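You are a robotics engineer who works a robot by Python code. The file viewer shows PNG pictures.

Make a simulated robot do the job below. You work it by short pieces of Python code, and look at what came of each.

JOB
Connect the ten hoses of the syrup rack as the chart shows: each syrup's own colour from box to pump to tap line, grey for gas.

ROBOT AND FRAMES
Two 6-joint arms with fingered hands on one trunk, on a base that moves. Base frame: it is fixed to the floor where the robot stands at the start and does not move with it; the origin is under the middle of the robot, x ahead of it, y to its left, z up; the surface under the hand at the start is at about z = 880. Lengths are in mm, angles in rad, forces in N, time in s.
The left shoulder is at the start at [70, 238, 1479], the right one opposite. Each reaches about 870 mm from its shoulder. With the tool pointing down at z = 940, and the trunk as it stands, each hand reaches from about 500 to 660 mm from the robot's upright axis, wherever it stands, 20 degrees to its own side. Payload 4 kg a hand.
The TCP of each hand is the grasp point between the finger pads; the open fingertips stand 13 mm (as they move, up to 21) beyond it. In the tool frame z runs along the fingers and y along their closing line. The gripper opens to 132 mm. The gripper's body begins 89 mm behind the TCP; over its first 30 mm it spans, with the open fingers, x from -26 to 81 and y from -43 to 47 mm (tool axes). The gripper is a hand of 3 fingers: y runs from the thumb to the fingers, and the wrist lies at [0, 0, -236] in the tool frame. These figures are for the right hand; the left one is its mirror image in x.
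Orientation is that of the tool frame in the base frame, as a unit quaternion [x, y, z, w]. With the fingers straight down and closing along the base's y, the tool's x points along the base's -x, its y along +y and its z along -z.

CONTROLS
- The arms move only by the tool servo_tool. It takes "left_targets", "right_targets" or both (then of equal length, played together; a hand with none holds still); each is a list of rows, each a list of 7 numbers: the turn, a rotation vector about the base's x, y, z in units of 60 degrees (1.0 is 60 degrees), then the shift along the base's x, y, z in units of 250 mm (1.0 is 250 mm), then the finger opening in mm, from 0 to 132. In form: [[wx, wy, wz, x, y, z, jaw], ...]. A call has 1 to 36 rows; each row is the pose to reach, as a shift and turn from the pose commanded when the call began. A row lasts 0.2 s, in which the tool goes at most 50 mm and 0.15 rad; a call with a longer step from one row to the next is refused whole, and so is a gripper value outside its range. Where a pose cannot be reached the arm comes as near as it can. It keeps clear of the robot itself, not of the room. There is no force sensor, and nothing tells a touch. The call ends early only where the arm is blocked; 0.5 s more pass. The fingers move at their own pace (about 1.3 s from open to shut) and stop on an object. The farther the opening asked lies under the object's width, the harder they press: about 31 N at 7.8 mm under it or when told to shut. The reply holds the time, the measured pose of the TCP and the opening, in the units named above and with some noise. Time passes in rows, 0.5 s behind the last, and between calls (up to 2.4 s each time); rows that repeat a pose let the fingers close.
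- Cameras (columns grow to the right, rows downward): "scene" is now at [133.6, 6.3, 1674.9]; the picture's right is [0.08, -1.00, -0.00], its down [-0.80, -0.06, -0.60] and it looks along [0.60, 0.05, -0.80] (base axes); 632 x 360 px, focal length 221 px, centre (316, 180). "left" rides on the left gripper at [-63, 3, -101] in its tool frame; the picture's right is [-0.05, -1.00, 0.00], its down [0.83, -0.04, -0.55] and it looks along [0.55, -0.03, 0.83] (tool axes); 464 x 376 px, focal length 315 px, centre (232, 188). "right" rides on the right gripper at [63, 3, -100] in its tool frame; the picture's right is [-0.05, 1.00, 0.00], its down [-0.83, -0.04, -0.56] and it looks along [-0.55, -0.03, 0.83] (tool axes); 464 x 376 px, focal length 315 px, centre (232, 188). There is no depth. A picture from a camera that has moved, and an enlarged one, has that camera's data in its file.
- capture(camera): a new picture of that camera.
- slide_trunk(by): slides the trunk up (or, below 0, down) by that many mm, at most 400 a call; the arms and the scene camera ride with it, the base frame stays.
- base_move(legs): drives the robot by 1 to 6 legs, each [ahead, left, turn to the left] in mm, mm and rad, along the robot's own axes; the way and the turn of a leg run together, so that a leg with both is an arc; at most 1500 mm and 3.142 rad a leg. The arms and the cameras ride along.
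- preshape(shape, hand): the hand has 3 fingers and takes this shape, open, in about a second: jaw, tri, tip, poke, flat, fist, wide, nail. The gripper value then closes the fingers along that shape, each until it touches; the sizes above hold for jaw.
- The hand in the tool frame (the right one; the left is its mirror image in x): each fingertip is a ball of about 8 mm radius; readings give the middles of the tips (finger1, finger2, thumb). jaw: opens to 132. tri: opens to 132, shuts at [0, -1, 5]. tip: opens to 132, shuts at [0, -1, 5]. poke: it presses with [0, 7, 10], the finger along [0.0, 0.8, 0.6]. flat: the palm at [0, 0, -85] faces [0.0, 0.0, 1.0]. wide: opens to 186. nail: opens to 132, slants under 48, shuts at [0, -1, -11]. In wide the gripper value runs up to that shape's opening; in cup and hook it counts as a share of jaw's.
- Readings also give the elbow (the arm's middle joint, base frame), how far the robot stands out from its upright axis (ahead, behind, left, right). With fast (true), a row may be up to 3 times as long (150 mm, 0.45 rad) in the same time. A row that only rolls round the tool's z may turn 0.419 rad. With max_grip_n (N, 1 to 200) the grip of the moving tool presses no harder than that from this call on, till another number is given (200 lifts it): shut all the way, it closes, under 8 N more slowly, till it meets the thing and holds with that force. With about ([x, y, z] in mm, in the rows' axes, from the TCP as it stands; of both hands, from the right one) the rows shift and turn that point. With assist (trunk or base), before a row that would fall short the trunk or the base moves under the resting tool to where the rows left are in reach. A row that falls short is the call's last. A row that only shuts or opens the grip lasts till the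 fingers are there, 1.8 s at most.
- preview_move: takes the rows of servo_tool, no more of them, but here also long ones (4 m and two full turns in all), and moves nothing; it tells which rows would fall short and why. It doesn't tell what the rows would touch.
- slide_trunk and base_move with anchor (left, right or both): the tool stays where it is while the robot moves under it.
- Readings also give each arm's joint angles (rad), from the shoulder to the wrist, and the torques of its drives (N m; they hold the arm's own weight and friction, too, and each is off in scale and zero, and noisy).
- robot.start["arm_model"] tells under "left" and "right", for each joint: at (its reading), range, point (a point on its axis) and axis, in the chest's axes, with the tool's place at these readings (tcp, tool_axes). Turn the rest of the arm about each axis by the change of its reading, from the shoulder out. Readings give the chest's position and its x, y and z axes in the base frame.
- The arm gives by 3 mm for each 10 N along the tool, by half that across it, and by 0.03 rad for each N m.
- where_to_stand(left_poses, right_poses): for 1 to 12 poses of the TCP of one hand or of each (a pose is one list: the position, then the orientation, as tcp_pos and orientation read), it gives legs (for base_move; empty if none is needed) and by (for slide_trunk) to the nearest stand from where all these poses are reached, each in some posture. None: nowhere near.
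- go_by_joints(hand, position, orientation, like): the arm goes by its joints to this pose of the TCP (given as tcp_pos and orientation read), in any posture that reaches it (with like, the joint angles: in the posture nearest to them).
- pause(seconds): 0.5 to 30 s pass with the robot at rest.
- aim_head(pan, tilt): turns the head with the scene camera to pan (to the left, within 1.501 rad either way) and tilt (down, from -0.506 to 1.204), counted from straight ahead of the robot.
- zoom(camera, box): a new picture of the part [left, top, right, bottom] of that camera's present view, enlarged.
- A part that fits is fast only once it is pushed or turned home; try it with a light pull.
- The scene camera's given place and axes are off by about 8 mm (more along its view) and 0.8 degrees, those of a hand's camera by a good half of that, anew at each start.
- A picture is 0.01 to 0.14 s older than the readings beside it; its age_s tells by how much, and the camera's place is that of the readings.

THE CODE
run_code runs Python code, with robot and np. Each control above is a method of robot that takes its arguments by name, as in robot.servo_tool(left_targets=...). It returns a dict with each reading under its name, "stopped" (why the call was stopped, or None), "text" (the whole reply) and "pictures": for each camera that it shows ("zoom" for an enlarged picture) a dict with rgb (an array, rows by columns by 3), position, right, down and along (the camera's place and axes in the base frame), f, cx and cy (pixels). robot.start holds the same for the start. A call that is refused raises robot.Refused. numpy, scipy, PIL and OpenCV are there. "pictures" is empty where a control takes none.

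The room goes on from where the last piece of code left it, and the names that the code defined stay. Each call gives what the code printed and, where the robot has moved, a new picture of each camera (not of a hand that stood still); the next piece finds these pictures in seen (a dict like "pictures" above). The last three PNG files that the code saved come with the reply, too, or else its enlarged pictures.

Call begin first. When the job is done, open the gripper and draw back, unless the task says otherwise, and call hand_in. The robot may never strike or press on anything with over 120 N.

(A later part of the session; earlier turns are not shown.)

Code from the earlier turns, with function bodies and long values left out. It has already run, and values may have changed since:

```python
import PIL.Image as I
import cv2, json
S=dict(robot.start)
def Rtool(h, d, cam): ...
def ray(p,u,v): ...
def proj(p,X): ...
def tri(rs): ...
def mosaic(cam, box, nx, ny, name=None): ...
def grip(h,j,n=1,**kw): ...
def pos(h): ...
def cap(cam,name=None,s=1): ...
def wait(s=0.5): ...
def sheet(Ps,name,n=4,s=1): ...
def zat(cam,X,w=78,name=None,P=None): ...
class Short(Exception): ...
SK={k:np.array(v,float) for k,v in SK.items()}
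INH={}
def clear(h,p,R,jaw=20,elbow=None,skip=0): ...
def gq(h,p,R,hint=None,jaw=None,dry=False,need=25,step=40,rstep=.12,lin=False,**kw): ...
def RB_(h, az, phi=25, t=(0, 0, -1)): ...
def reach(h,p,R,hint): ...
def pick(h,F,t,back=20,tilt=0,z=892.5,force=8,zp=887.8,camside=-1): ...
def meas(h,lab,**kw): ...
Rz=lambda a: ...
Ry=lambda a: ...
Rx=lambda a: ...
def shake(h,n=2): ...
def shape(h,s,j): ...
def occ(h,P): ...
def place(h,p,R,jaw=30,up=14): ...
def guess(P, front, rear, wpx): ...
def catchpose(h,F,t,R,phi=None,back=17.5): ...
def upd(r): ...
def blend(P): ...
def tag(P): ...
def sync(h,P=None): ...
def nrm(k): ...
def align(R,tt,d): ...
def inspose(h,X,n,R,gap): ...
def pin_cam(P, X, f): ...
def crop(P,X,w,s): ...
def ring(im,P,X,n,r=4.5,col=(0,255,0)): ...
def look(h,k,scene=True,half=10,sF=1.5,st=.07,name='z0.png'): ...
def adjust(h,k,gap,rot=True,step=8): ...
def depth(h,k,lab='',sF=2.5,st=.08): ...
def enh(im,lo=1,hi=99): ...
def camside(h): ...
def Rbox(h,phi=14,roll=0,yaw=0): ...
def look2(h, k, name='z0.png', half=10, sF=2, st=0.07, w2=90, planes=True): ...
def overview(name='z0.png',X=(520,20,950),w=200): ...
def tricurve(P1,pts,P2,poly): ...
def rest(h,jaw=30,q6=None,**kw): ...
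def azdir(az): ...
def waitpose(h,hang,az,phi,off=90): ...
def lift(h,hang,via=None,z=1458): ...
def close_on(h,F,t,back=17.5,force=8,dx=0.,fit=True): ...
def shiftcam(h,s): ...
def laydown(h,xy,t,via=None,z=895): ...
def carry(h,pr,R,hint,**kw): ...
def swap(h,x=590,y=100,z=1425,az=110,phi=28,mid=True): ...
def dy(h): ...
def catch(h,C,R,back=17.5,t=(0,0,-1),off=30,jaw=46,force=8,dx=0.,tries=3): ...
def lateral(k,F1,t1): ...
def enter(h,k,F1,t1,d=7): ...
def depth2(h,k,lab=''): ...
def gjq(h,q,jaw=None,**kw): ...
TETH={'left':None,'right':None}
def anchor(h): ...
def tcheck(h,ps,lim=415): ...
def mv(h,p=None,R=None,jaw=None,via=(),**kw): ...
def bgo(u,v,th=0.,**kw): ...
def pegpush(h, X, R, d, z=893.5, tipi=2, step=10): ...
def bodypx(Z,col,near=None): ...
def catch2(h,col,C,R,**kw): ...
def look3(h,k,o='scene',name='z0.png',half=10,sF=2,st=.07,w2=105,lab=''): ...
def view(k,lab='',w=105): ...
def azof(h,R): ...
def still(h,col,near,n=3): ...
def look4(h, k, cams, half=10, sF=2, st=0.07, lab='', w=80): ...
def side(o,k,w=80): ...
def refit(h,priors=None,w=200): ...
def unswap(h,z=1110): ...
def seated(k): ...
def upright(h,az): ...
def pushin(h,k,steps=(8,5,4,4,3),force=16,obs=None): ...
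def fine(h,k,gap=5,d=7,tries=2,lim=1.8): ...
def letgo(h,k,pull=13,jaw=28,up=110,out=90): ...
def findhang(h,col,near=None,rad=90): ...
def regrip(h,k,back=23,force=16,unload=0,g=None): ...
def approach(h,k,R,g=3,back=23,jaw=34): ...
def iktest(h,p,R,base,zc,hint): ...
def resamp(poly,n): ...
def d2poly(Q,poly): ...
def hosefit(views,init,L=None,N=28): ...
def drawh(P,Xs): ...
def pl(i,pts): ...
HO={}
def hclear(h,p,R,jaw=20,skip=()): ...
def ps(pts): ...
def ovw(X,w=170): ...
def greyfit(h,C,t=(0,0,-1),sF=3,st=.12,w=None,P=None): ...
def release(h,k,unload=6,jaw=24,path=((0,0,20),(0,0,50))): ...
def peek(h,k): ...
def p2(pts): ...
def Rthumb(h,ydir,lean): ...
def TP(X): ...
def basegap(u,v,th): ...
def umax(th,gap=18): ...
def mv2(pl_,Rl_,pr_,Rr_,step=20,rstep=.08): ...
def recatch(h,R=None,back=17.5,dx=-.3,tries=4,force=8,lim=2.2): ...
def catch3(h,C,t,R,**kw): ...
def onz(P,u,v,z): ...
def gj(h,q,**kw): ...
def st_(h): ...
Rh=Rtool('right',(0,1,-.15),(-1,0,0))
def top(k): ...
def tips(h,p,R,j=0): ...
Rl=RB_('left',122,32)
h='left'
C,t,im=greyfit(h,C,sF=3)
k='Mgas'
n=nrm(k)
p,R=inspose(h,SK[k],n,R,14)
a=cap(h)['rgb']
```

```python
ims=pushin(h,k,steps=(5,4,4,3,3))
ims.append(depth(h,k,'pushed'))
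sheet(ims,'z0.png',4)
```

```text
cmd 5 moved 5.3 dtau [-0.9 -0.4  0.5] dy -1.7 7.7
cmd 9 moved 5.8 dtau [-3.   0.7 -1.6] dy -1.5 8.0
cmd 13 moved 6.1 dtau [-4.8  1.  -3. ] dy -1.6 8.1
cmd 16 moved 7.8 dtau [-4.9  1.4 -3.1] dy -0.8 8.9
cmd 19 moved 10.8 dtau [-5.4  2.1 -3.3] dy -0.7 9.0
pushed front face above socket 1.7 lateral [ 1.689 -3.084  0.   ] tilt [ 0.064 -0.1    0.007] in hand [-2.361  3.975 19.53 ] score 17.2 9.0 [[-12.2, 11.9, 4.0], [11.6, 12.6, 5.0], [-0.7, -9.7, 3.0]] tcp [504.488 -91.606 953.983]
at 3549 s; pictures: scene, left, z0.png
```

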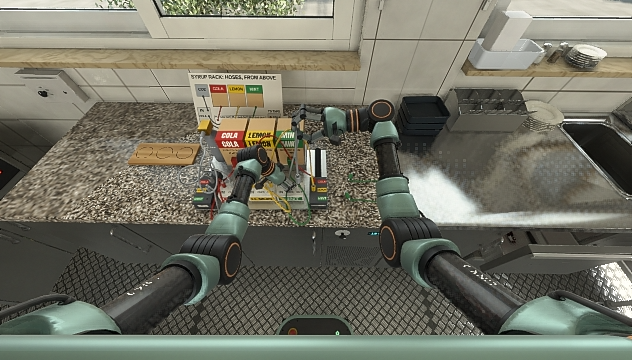

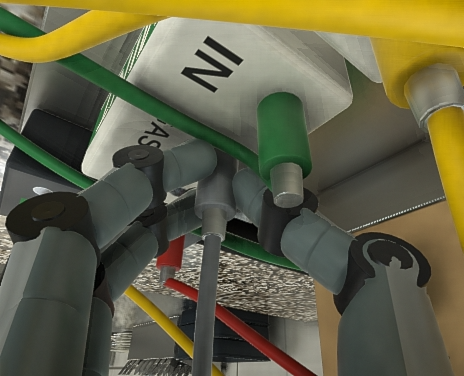

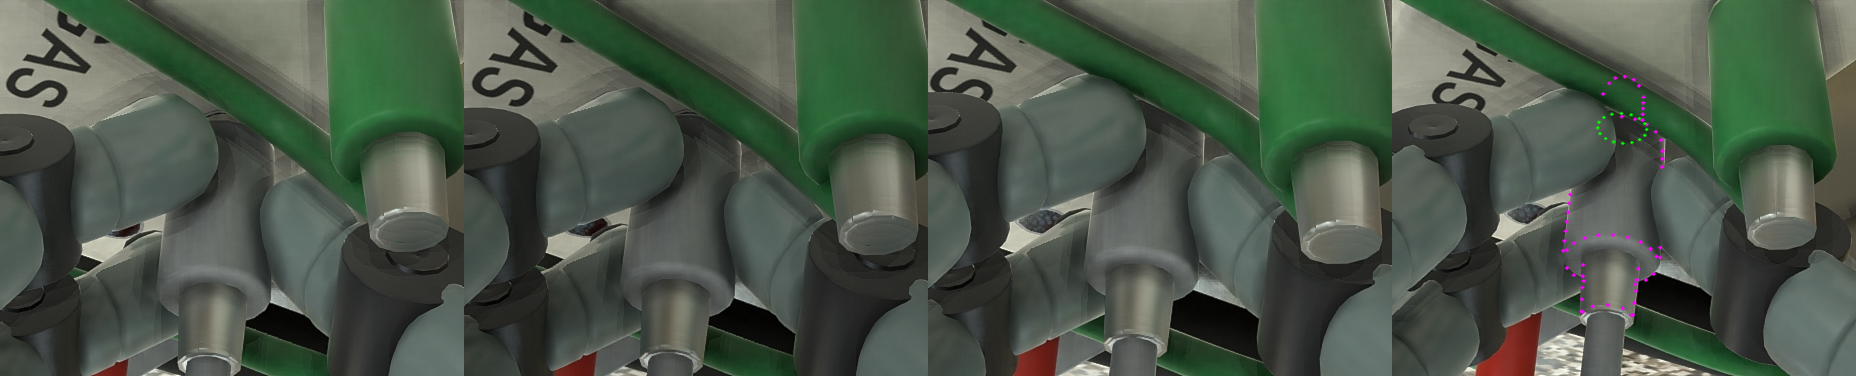

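```python
t0=np.array(S[h+'_joint torques']); p0=pos(h).copy()
for d in (2,2):
    mv(h,pos(h)-n*d,step=2,quiet=True); print(pos(h)-p0,np.round(np.array(S[h+'_joint torques'])-t0,1)[[0,1,3]],dy(h),S[h+'_finger_gap'])
ims=[enh(zat(h,SK[k]+[0,0,12],150)['rgb'])]
mv(h,pos(h)+n*8,step=4,quiet=True); ims.append(enh(zat(h,SK[k]+[0,0,12],150)['rgb'])); print(pos(h)-p0)
sheet(ims,'z0.png',2)
```

```text
[ 0.132 -0.53   0.017] [-2.1 -1.2 -0. ] -0.6999999999999993 9.1
[ 0.132 -0.53  -0.183] [-2.8  0.6 -1.4] -0.6999999999999993 9.2
[ 0.28  -0.251  0.117]
at 3551 s; pictures: scene, z0.png
```

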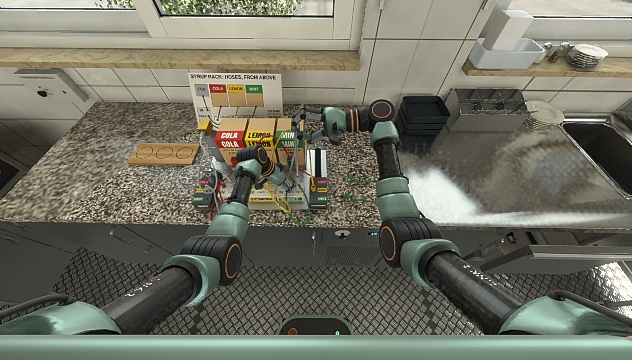

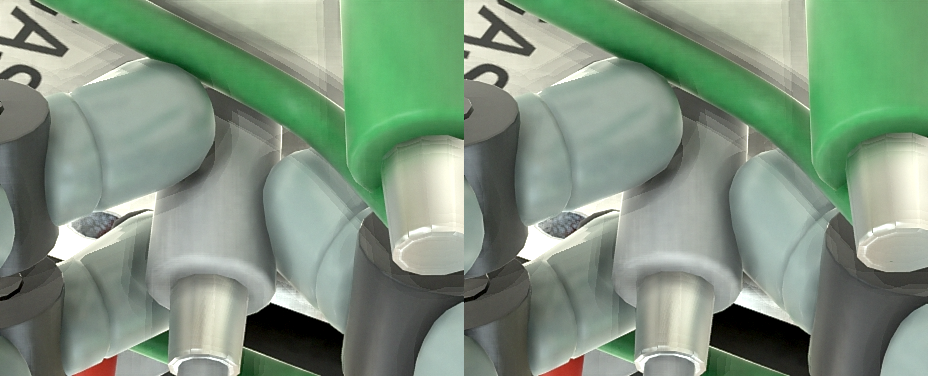

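```python
ims=release(h,k,unload=4,jaw=22,path=((-2,2,14),(-12,14,34)))
ims.append(enh(zat(h,SK[k]+[0,0,12],110)['rgb']))
mv(h,pos(h)+[-20,22,30],step=12,quiet=True)
ims.append(enh(zat(h,SK[k]+[0,0,12],110)['rgb']))
sheet(ims,'z0.png',4)
Z=zat('scene',SK[k]+[0,10,10],53); I.fromarray(Z['rgb']).save('z1.png')
```

```text
at 3557 s; pictures: scene, left, z0.png, z1.png
```

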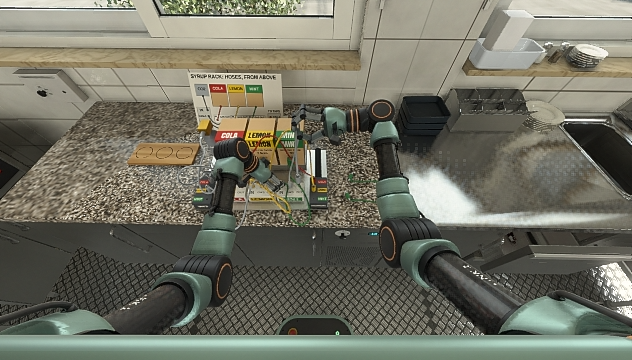

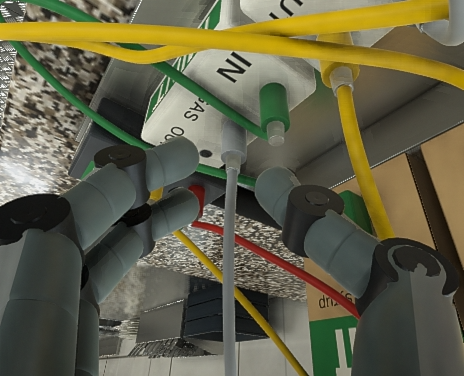

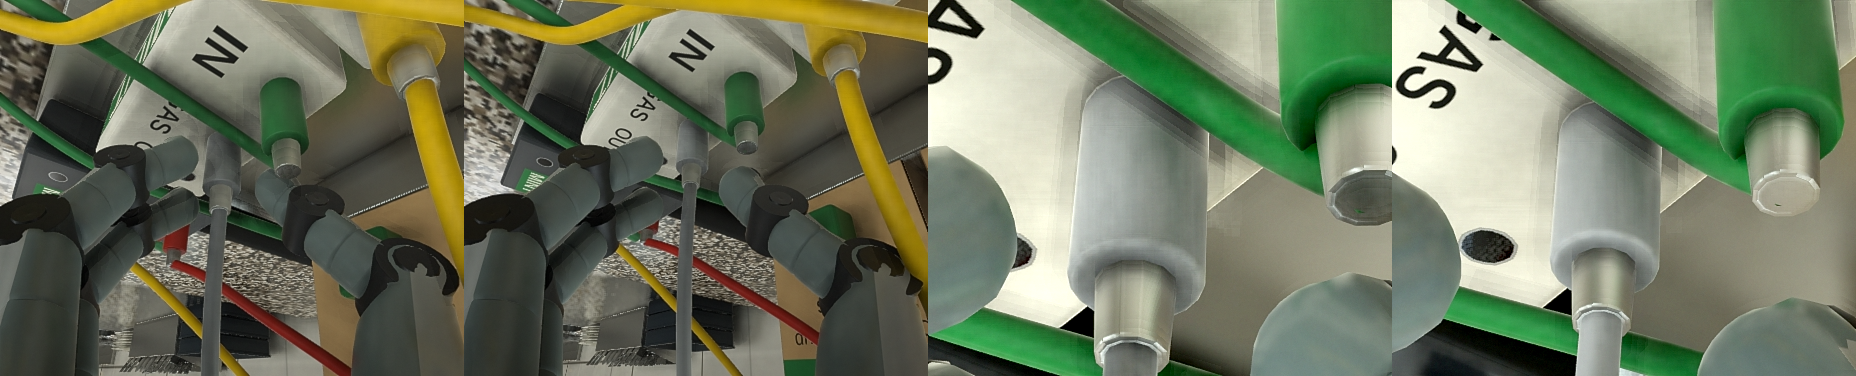

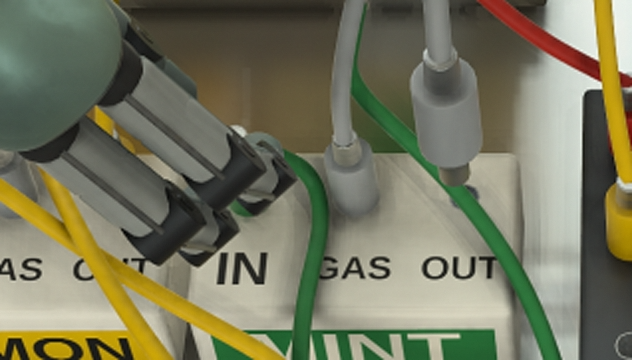

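```python
mv(h,[420,0,1090],step=20,quiet=True)
gq(h,[330,40,1130],RB_(h,105,35),jaw=40,lin=True)
Ps=overview('z1.png',X=(460,150,1000),w=150)
im=Ps['rgb'].copy()
for k_,X in HO.items():
    for u_,v_ in proj(Ps,X): 
        if abs(u_)<3000 and abs(v_)<3000: cv2.circle(im,(int(u_),int(v_)),2,(255,0,255),-1)
I.fromarray(im).save('z1.png')
print(np.round(HO['co2'][::2])); print(np.round(HO['gC'][::2]))
for az,ph in ((105,25),(120,25),(135,25),(150,25),(165,25)):
    R=RB_('left',az,ph); print(az,ph,hclear('left',SK['gM']+[0,0,19],R,8),clear('left',SK['gM']+[0,0,19],R,8,skip=0),hclear('left',SK['gM']+[0,0,50],R,8))
```

```text
left [ 330.009   39.127 1130.7  ] q [ 0.087  0.611  0.     2.004  1.194 -1.651 -2.477] gap 39.9
[[ 567.  226.  965.]
 [ 572.  222. 1000.]
 [ 564.  211. 1032.]
 [ 540.  190. 1046.]
 [ 512.  174. 1030.]
 [ 485.  169. 1007.]
 [ 457.  177.  986.]
 [ 435.  198.  996.]
 [ 443.  208. 1028.]
 [ 472.  212. 1048.]
 [ 504.  209. 1066.]
 [ 539.  205. 1072.]
 [ 573.  215. 1075.]
 [ 605.  231. 1077.]]
[[ 527.  226.  965.]
 [ 514.  226.  997.]
 [ 486.  222. 1018.]
 [ 455.  221. 1036.]
 [ 427.  222. 1059.]
 [ 409.  227. 1089.]
 [ 403.  223. 1123.]
 [ 413.  204. 1147.]
 [ 437.  182. 1138.]
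 [ 455.  164. 1114.]
 [ 471.  151. 1085.]
 [ 485.  143. 1054.]
 [ 497.  138. 1022.]
 [ 504.  134.  987.]]
105 25 {'co2': (24, 3, [438, 195, 993]), 'rC': (0, 0, [426, 238, 944]), 'gC': (13, 19, [407, 227, 1098]), 'gL': (2, 3, [425, 197, 962])} (1.2, 'gas', 0) {'co2': (6, 3, [435, 199, 998]), 'rC': (-4, 0, [434, 227, 963]), 'gC': (8, 12, [411, 226, 1083]), 'gL': (0, 1, [444, 203, 972])}
120 25 {'co2': (20, 3, [440, 192, 990]), 'rC': (2, 0, [426, 238, 944]), 'gC': (4, 14, [410, 226, 1087]), 'gL': (-5, 3, [428, 198, 964])} (1.2, 'gas', 0) {'co2': (-1, 3, [435, 199, 998]), 'rC': (-5, 0, [436, 225, 966]), 'gC': (-1, 12, [410, 226, 1087]), 'gL': (-2, 1, [444, 203, 972])}
135 25 {'co2': (15, 3, [442, 190, 988]), 'rC': (5, 0, [427, 236, 948]), 'gC': (-5, 14, [409, 227, 1091]), 'gL': (-11, 3, [431, 199, 966])} (1.2, 'gas', 0) {'co2': (-8, 3, [435, 199, 998]), 'rC': (-5, 0, [436, 225, 966]), 'gC': (-9, 12, [410, 226, 1087]), 'gL': (-4, 1, [447, 205, 972])}
150 25 {'co2': (10, 7, [435, 205, 1013]), 'rC': (9, 0, [427, 236, 948]), 'gC': (-14, 14, [409, 227, 1091]), 'gL': (-9, 3, [434, 200, 967])} (1.2, 'gas', 0) {'co2': (-13, 3, [436, 197, 995]), 'rC': (-5, 1, [450, 213, 982]), 'gC': (-15, 14, [405, 226, 1110]), 'gL': (-4, 1, [451, 206, 972])}
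165 25 {'co2': (5, 5, [442, 190, 988]), 'rC': (10, 9, [432, 229, 961]), 'gC': (-20, 14, [409, 227, 1091]), 'gL': (-5, 2, [422, 196, 961])} (1.2, 'gas', 0) {'co2': (-7, 3, [438, 195, 993]), 'rC': (-5, 1, [452, 211, 984]), 'gC': (-23, 14, [405, 225, 1114]), 'gL': (-4, 1, [458, 209, 973])}
at 3562 s; pictures: scene, left, z1.png
```

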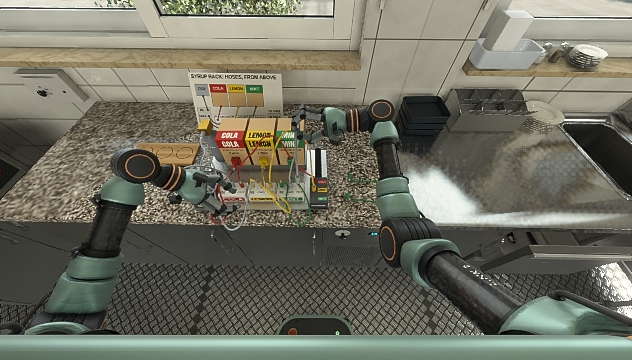

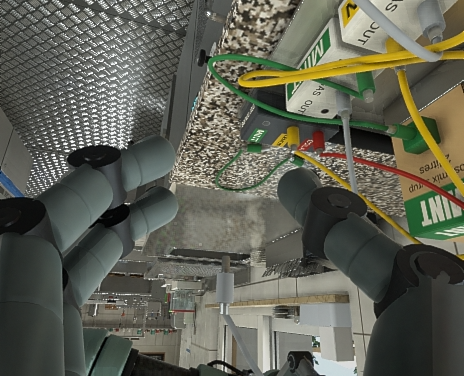

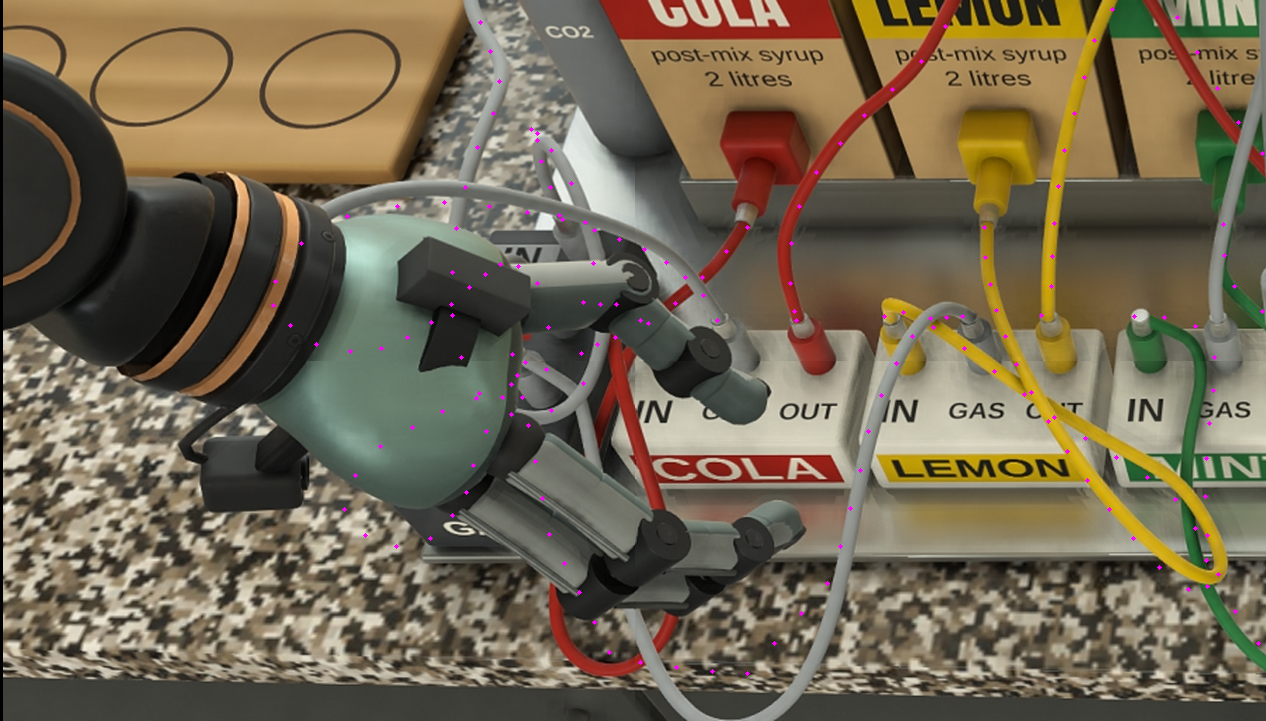

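```python
mv(h,[290,40,1130],step=20,quiet=True)
bgo(-140,-60,0,anchor='right'); print(pos('left'),pos('right'))
R=RB_(h,125,35)
for f in (0,.25,.5,.75,1): print(hclear(h,pos(h)*(1-f)+np.array([300,340,1090])*f,R,90))
gq(h,[300,340,1090],R,jaw=90,lin=True)
Pl=mosaic('left',[0,0,464,376],2,2,'z0.png')
Ps=overview('z1.png',X=(450,170,1000),w=130)
```

```text
base [-137.297  -57.429   -0.001] 
[ 272.697  167.382 1129.1  ] [ 478.075 -132.221 1264.5  ]
{}
{}
{}
{}
{}
left [ 301.194  343.392 1087.9  ] q [-0.482  1.449  0.     1.792  1.936 -0.731 -2.655] gap 87.9
at 3570 s; pictures: scene, left, z0.png, z1.png
```

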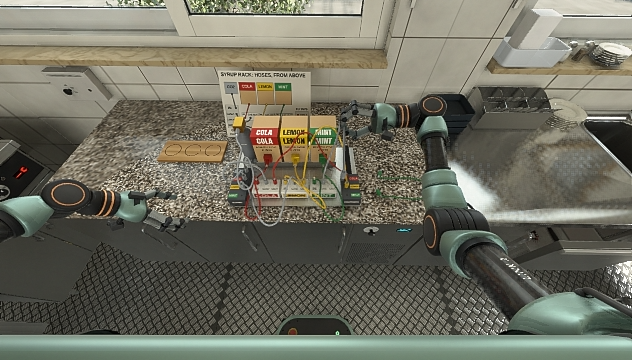

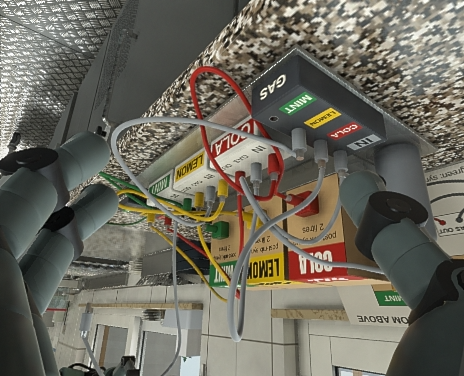

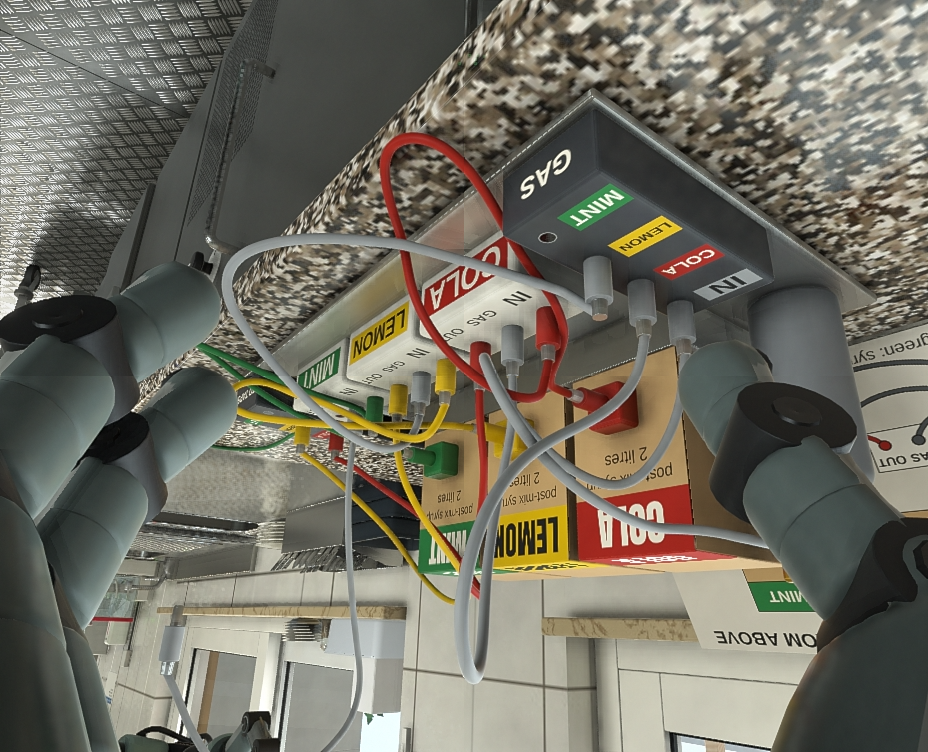

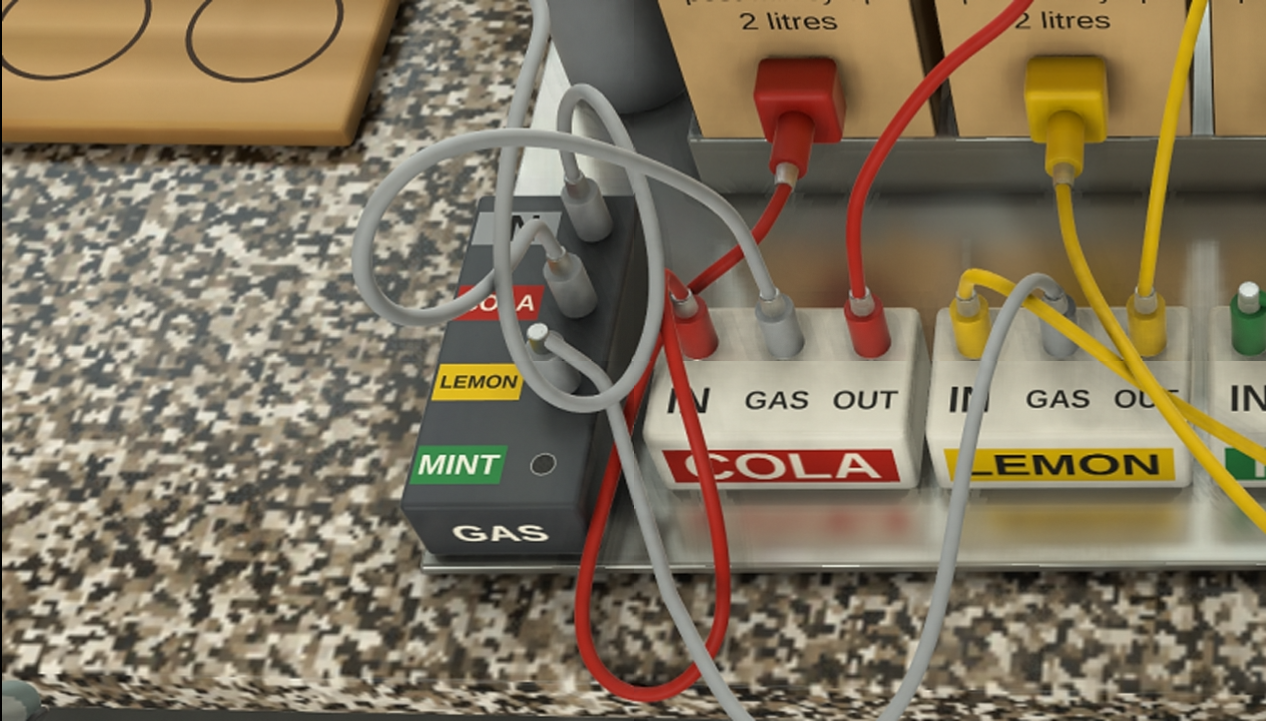

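```python
cS=[(555,255),(540,227),(520,240),(495,285),(450,312),(405,316),(370,290),(360,240),(385,185),(440,150),(520,135),(600,148),(680,182),(740,235),(767,290)]
cH=[(643,338),(634,380),(600,412),(550,440),(505,475),(475,530),(462,600),(465,660),(476,680),(484,620),(490,540),(505,460),(513,390)]
HO['gC']=hosefit([(Ps,np.array(cS,float)),(Pl,np.array(cH,float))],HO['gC'])
lS=[(548,340),(585,365),(612,410),(640,500),(672,600),(712,680),(745,720)]
lH=[(590,308),(540,282),(460,260),(380,243),(310,238),(255,250),(228,280),(238,325),(285,380),(345,430),(395,447),(418,425)]
lS2=[(890,715),(930,630),(955,510),(975,410),(1000,320),(1035,280),(1058,292)]
X0=HO['gL'][::-1]
def hosefit2(views,init):
    return hosefit(views,init)
HO['gL']=hosefit([(Ps,np.array(lS,float)),(Ps,np.array(lS2,float)),(Pl,np.array(lH,float))],X0)
oS=[(572,170),(566,120),(580,90),(610,120),(645,200),(655,290),(640,360),(605,400),(560,398),(520,350),(502,270),(508,170),(528,80),(540,10)]
oH=[(684,360),(678,420),(650,470),(610,484),(560,465),(520,420),(495,375),(484,352),(495,395),(530,450),(580,490),(650,520),(720,535),(768,542)]
HO['co2']=hosefit([(Ps,np.array(oS,float)),(Pl,np.array(oH,float))],HO['co2'])
HO.pop('rC',None)
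for k_ in ('gC','gL','co2'): print(k_,np.round(HO[k_][::2]).astype(int).tolist())
for az,ph in ((95,25),(105,25),(120,25),(135,25)):
    R=RB_('left',az,ph); print(az,ph,hclear('left',SK['gM']+[0,0,19],R,8),hclear('left',SK['gM']+[0,0,50],R,8))
```

```text
len 480.0 rms 0.7
len 479.0 rms 0.5
len 481.0 rms 0.4
gC [[527, 226, 965], [513, 222, 998], [486, 217, 1022], [456, 213, 1041], [428, 217, 1064], [407, 218, 1093], [402, 217, 1128], [420, 202, 1151], [443, 178, 1140], [460, 160, 1115], [474, 146, 1086], [484, 137, 1055], [496, 135, 1022], [502, 133, 988]]
gL [[486, 225, 966], [477, 203, 942], [445, 188, 934], [413, 174, 930], [380, 159, 928], [350, 139, 928], [326, 114, 932], [320, 81, 943], [340, 60, 961], [369, 50, 978], [401, 43, 992], [434, 37, 1004], [468, 31, 1005], [496, 22, 987]]
co2 [[567, 226, 965], [567, 218, 1000], [558, 204, 1032], [533, 184, 1045], [505, 168, 1033], [478, 165, 1010], [450, 174, 990], [432, 193, 1003], [441, 204, 1034], [470, 207, 1055], [504, 208, 1064], [540, 207, 1069], [576, 211, 1071], [607, 229, 1075]]
95 25 {'gC': (18, 10, [515, 222, 995]), 'gL': (7, 9, [486, 225, 966])} {'co2': (15, 3, [432, 194, 1006]), 'gC': (13, 10, [495, 218, 1014]), 'gL': (18, 8, [486, 225, 966])}
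105 25 {'gC': (18, 19, [414, 219, 1084]), 'gL': (10, 9, [486, 225, 966])} {'co2': (10, 3, [432, 193, 1002]), 'gC': (14, 7, [423, 218, 1070]), 'gL': (19, 8, [486, 225, 966])}
120 25 {'co2': (22, 7, [434, 200, 1021]), 'gC': (12, 14, [416, 219, 1080]), 'gL': (13, 1, [452, 191, 935])} {'co2': (3, 3, [432, 193, 1002]), 'gC': (6, 12, [414, 219, 1084]), 'gL': (20, 8, [486, 225, 966])}
135 25 {'co2': (14, 7, [434, 200, 1021]), 'gC': (3, 14, [411, 219, 1087]), 'gL': (11, 1, [455, 192, 935])} {'co2': (-3, 3, [432, 193, 1002]), 'gC': (-2, 12, [411, 219, 1087]), 'gL': (21, 8, [486, 225, 966])}
at 3570 s; pictures: none, as the robot has not moved
```

```python
Rl=RB_(h,104,35)
gq(h,[290,200,1140],Rl,jaw=40,lin=True)
bgo(-130,-85,0,anchor='right')
Rh2=Rtool('right',(0,1,-.15),(-np.cos(.26),0,-np.sin(.26)))
mv('right',[470,-5,1250],Rh2,step=12,quiet=True)
mv(h,[350,90,1135],Rl,step=20,quiet=True); wait(2)
print(pos('left'),pos('right'),np.linalg.norm(pos('right')-TETH['right']))
Pl=cap('left'); Ps=overview(None,X=(420,-10,1150),w=110)
sheet([Pl['rgb'],cv2.resize(Ps['rgb'],(660,376))],'z0.png',2)
```

```text
left [ 289.592  197.009 1145.   ] q [-0.012  0.864  0.     2.053  1.4   -1.487 -2.468] gap 41.0
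base [-131.227  -86.724   -0.001] 
[ 349.598   89.797 1134.9  ] [ 469.771   -4.928 1251.5  ] 303.65491303325865
at 3582 s; pictures: scene, right, left, z0.png
```

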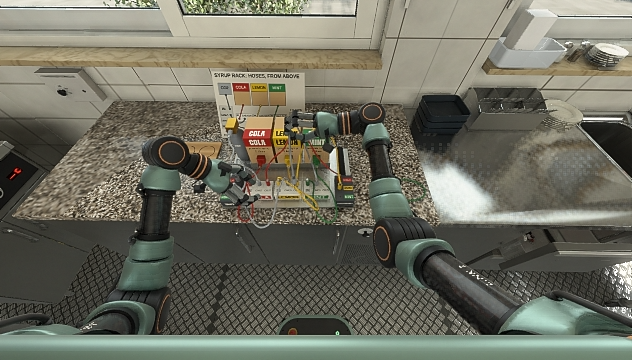

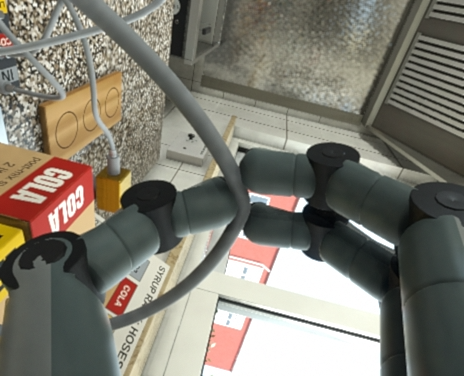

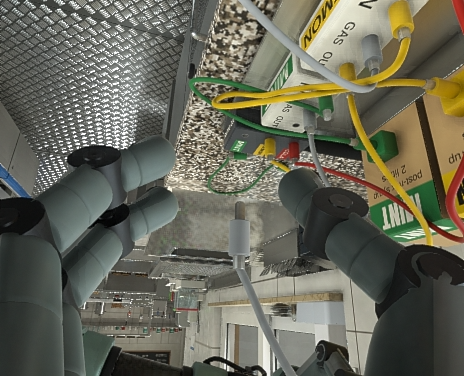

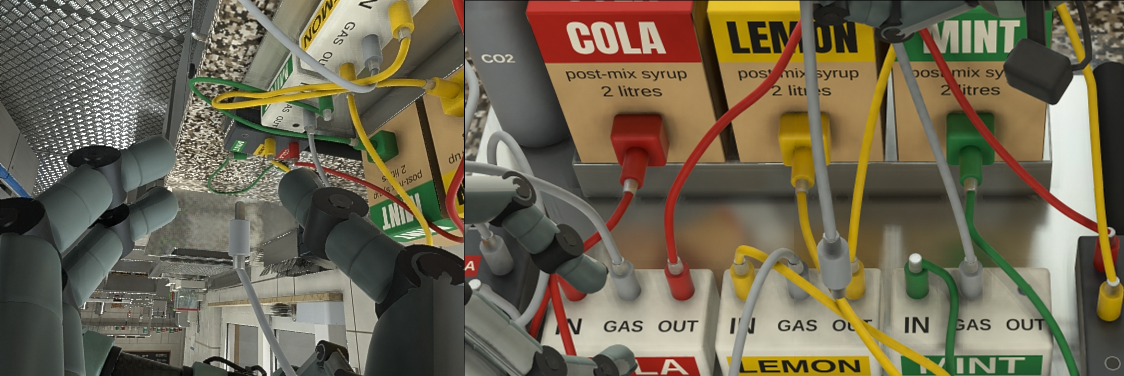

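```python
sc=Ps['rgb'].shape[1]/660
C,e=tri([ray(Pl,239,237),ray(Ps,(834-464)*sc,266*sc)]); print(C,e)
C,t,im=greyfit('left',C,sF=2)
mv(h,C+[0,0,8]+45*azdir(104),Rl,jaw=40,step=15,quiet=True); wait(1)
C,t,im=greyfit(h,C,sF=3)
catch3(h,C,t,Rl)
print(INH[h],pos(h),S['left_joint angles'])
```

```text
[ 392.331  -29.069 1121.694] [0.31, 0.31]
C [ 392.377  -27.144 1123.66 ] t [-0.021  0.059 -0.998] score 33.3
C [ 392.307  -27.713 1123.964] t [-0.007  0.013 -1.   ] score 31.4
 move [ 0.321 -0.237 -2.773] spread [ 0.188 -0.239 -0.206] t [-0.567  0.001  0.823]
 move [-0.348  0.151  1.295] spread [ 0.022  0.226 -0.445] t [-0.589  0.001  0.808]
 try 0 dx -0.3 dy 1.8 6.4
left in hand [-6.069  1.165 19.454] [-0.354 -0.068  0.933] world [ 393.881  -31.327 1111.616] [ 0.124 -0.22  -0.968] score 22.7
(array([-6.069,  1.165, 19.454]), array([-0.354, -0.068,  0.933])) [ 393.542  -25.064 1131.04 ] [0.344, -0.15, 0.0, 1.784, 0.468, -1.908, -2.651]
at 3593 s; pictures: scene, left, z0.png
```

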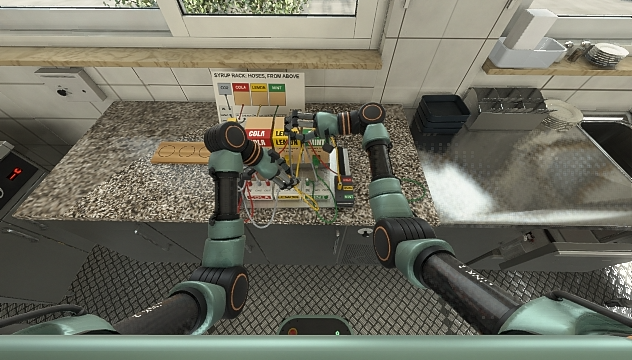

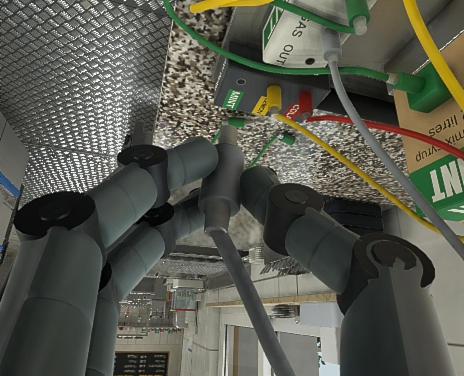

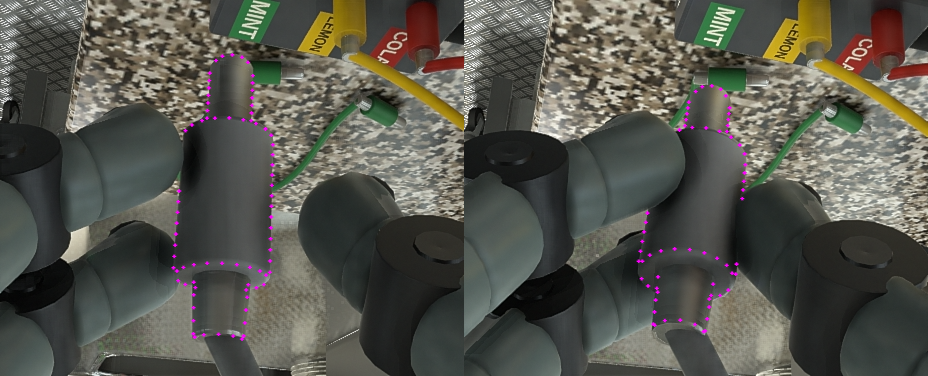

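```python
TETH['left']=SK['Mgas']+[0,0,30]; TETH['right']=None
mv('right',pos('right')+[-15,0,-10],step=10,quiet=True)
grip('right',55,2,max_grip_n=10); a=cap('right')['rgb']
mv('right',pos('right')+[0,-50,15],step=15,quiet=True)
mv('right',pos('right')+[0,-110,40],step=30,quiet=True); b=cap('right')['rgb']
R=upright(h,110)
mv(h,[335,120,1075],R,step=22,quiet=True)
im=refit(h)
sheet([a,b,im,cap(h)['rgb']],'z0.png',4); overview('z1.png',X=(440,60,1050),w=170);
```

```text
left refit [-9.123 -7.726 16.258] [-0.41  -0.577  0.707] world t [ 0.459  0.283 -0.842] score 14.9 dy -0.3 0.0 3602.1
at 3609 s; pictures: scene, right, left, z0.png, z1.png
```

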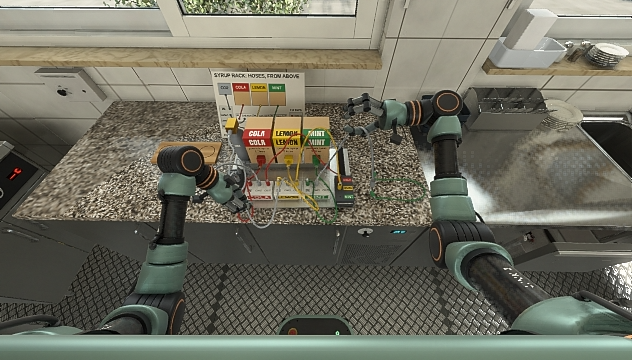

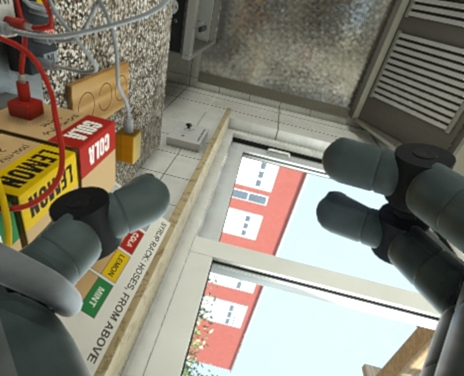

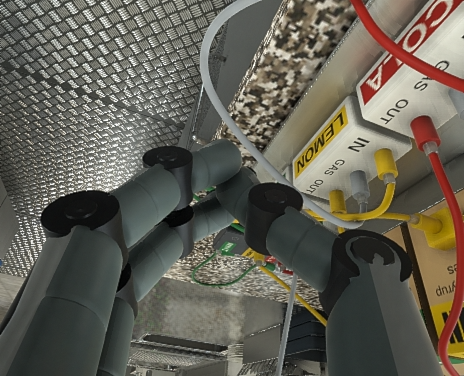

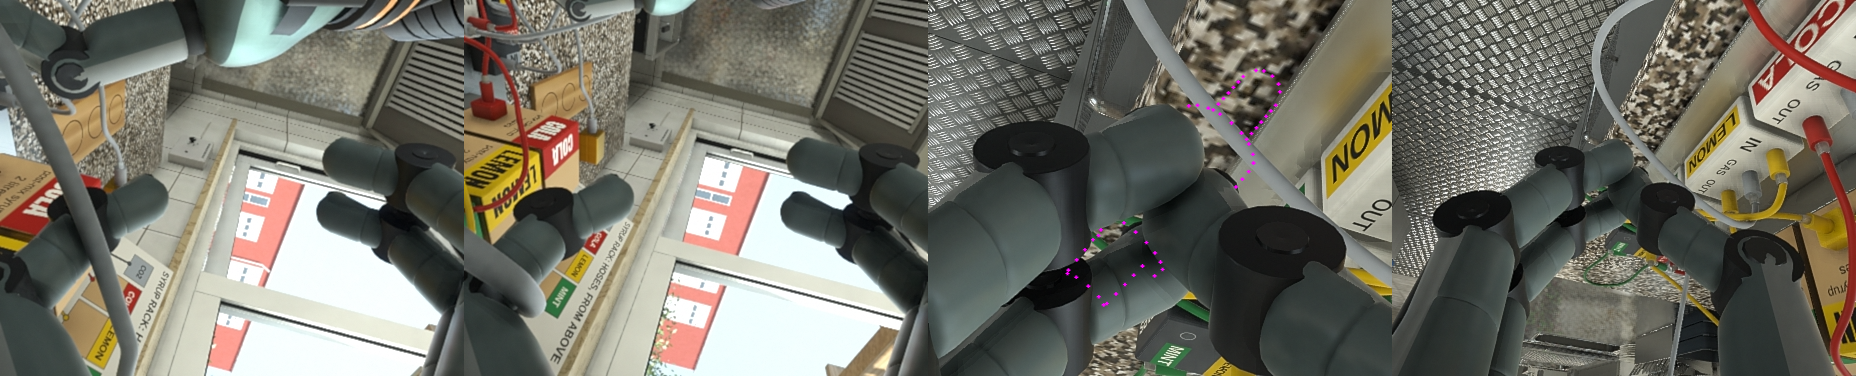

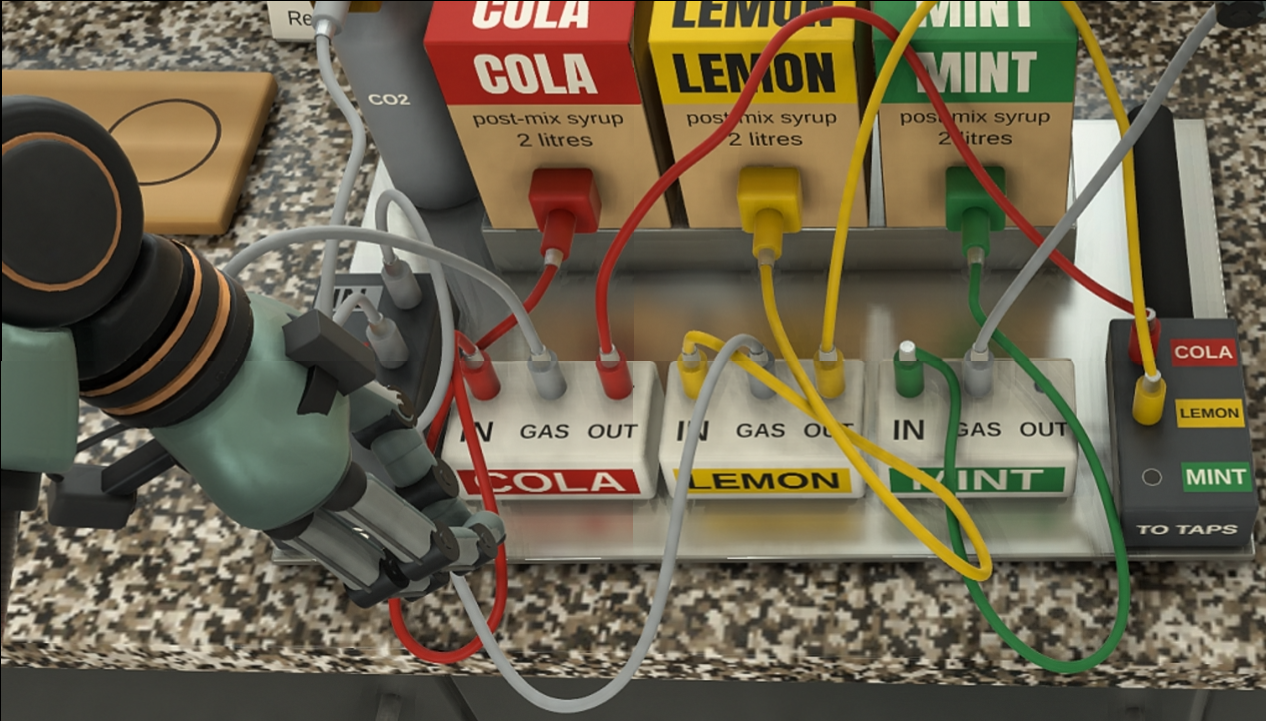

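```python
TETH['left']=None; TETH['right']=SK['Mgas']+[0,0,30]
print(pos('right'),np.linalg.norm(pos('right')-TETH['right']))
Ps=overview('z1.png',X=(440,-190,1200),w=130)
sheet([cap('right')['rgb'],cv2.resize(zat('scene',SK['Mgas']+[0,0,15],53)['rgb'],(660,376))],'z0.png',2)
```

```text
[ 453.848 -166.304 1297.9  ] 345.3439595926525
at 3616 s; pictures: z1.png, z0.png
```

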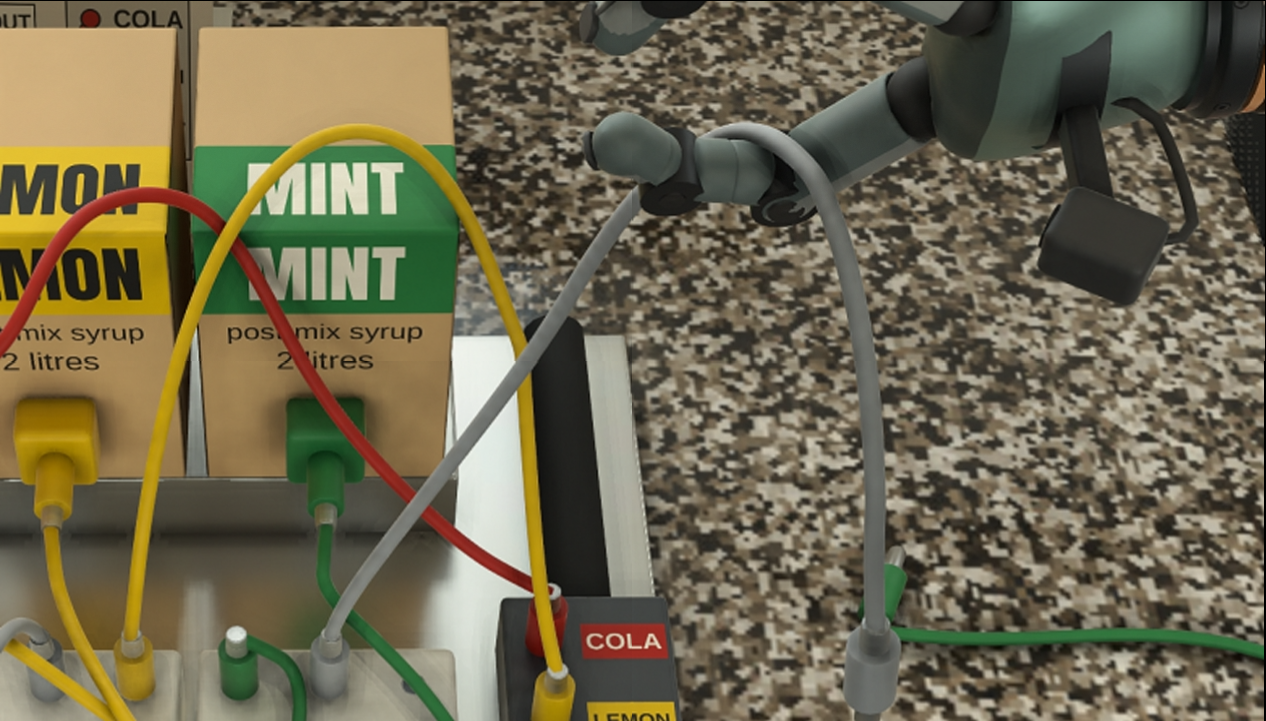

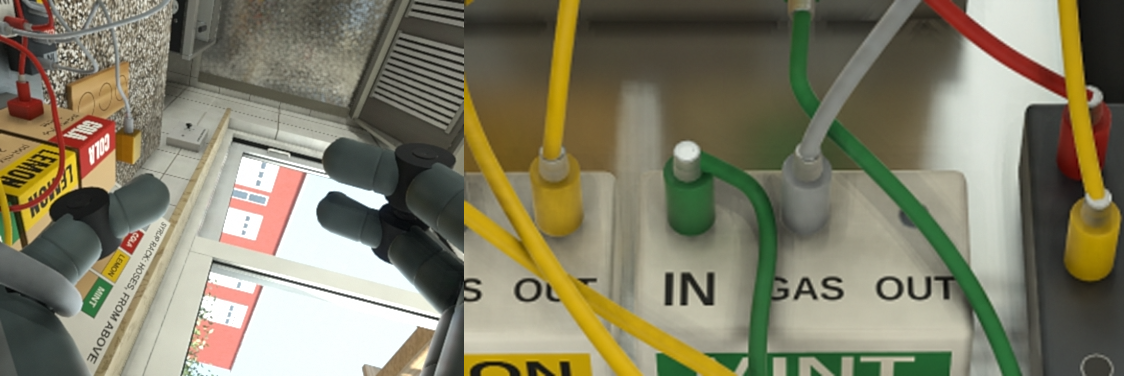

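```python
Rl=RB_(h,104,35)
mv(h,[330,130,1120],Rl,jaw=40,step=22,quiet=True)
Rh3=Rtool('right',(.45,.89,-.1),(-.89,.45,-.2))
mv('right',[480,-85,1298],Rtool('right',(.25,.97,-.1),(-.97,.25,-.23)),step=8,rstep=.04,quiet=True); a=cap('right')['rgb']
mv('right',[490,-10,1298],Rh3,step=8,rstep=.04,quiet=True); wait(2)
print(S['right_joint angles'])
Pl=cap('left'); Ps=overview('z1.png',X=(420,-30,1180),w=130)
sheet([a,cap('right')['rgb'],Pl['rgb']],'z0.png',3)
```

```text
Traceback (most recent call last):
  File "code460", line 5, in <module>
    mv('right',[490,-10,1298],Rh3,step=8,rstep=.04,quiet=True); wait(2)
    ~~^^^^^^^^^^^^^^^^^^^^^^^^^^^^^^^^^^^^^^^^^^^^^^^^^^^^^^^^
  File "code125", line 14, in mv
    tcheck(h,[np.array(w[0],float) for w in list(via)+[(p,)] if w[0] is not None]+[pos(h)]); return _mv0(h,p,R,jaw,via=via,**kw)
                                                                                                    ~~~~^^^^^^^^^^^^^^^^^^^^^^^^
  File "code19", line 38, in mv
    if 'every row is in reach' not in t: raise Short(t.split('\n')[0])
                                         ^^^^^^^^^^^^^^^^^^^^^^^^^^^^^
Short: right hand would fall short: row 8, 9, 10 (row 8: the arm would meet the robot's body; short by 9.0 mm and 0.035 rad; the last pose is in reach with the trunk moved by -250.0 mm; with assist the robot looks for a place from which the rows are in reach)
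at 3624 s; pictures: scene, right, left
```

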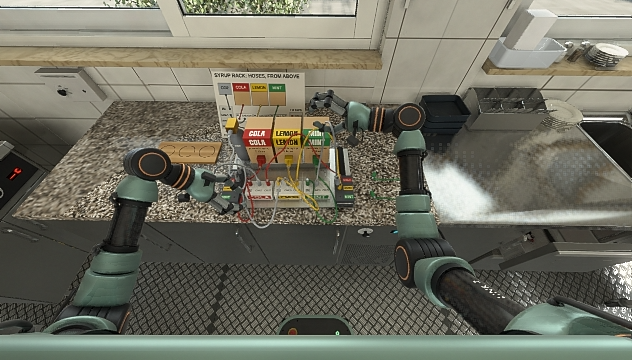

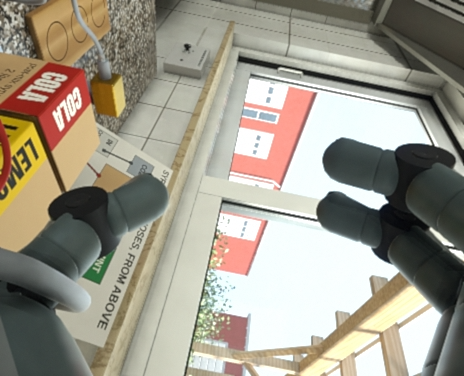

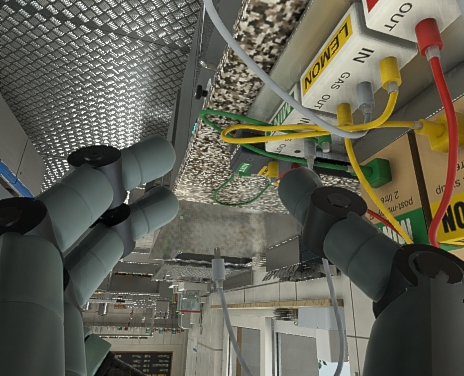

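```python
bgo(-190,-90,0,anchor='right')
Rh3=Rtool('right',(.3,.95,-.1),(-.95,.3,-.23))
for v_ in (0,-15,-30):
    try:
        mv('right',[480,v_,1298],Rh3,step=8,rstep=.04,quiet=True); break
    except Short as e: print(str(e)[:120])
mv(h,[340,110,1120],Rl,step=22,quiet=True); wait(2)
print(pos('right'),S['right_joint angles'])
Pl=cap('left'); Ps=overview('z1.png',X=(420,-30,1180),w=130)
sheet([cap('right')['rgb'],Pl['rgb']],'z0.png',3)
```

```text
base [-192.76   -94.624    0.   ] 
[ 482.018   -0.783 1298.1  ] [0.682, -0.223, 0.0, 1.204, 1.162, -1.237, -1.421]
at 3636 s; pictures: scene, right, left, z1.png, z0.png
```

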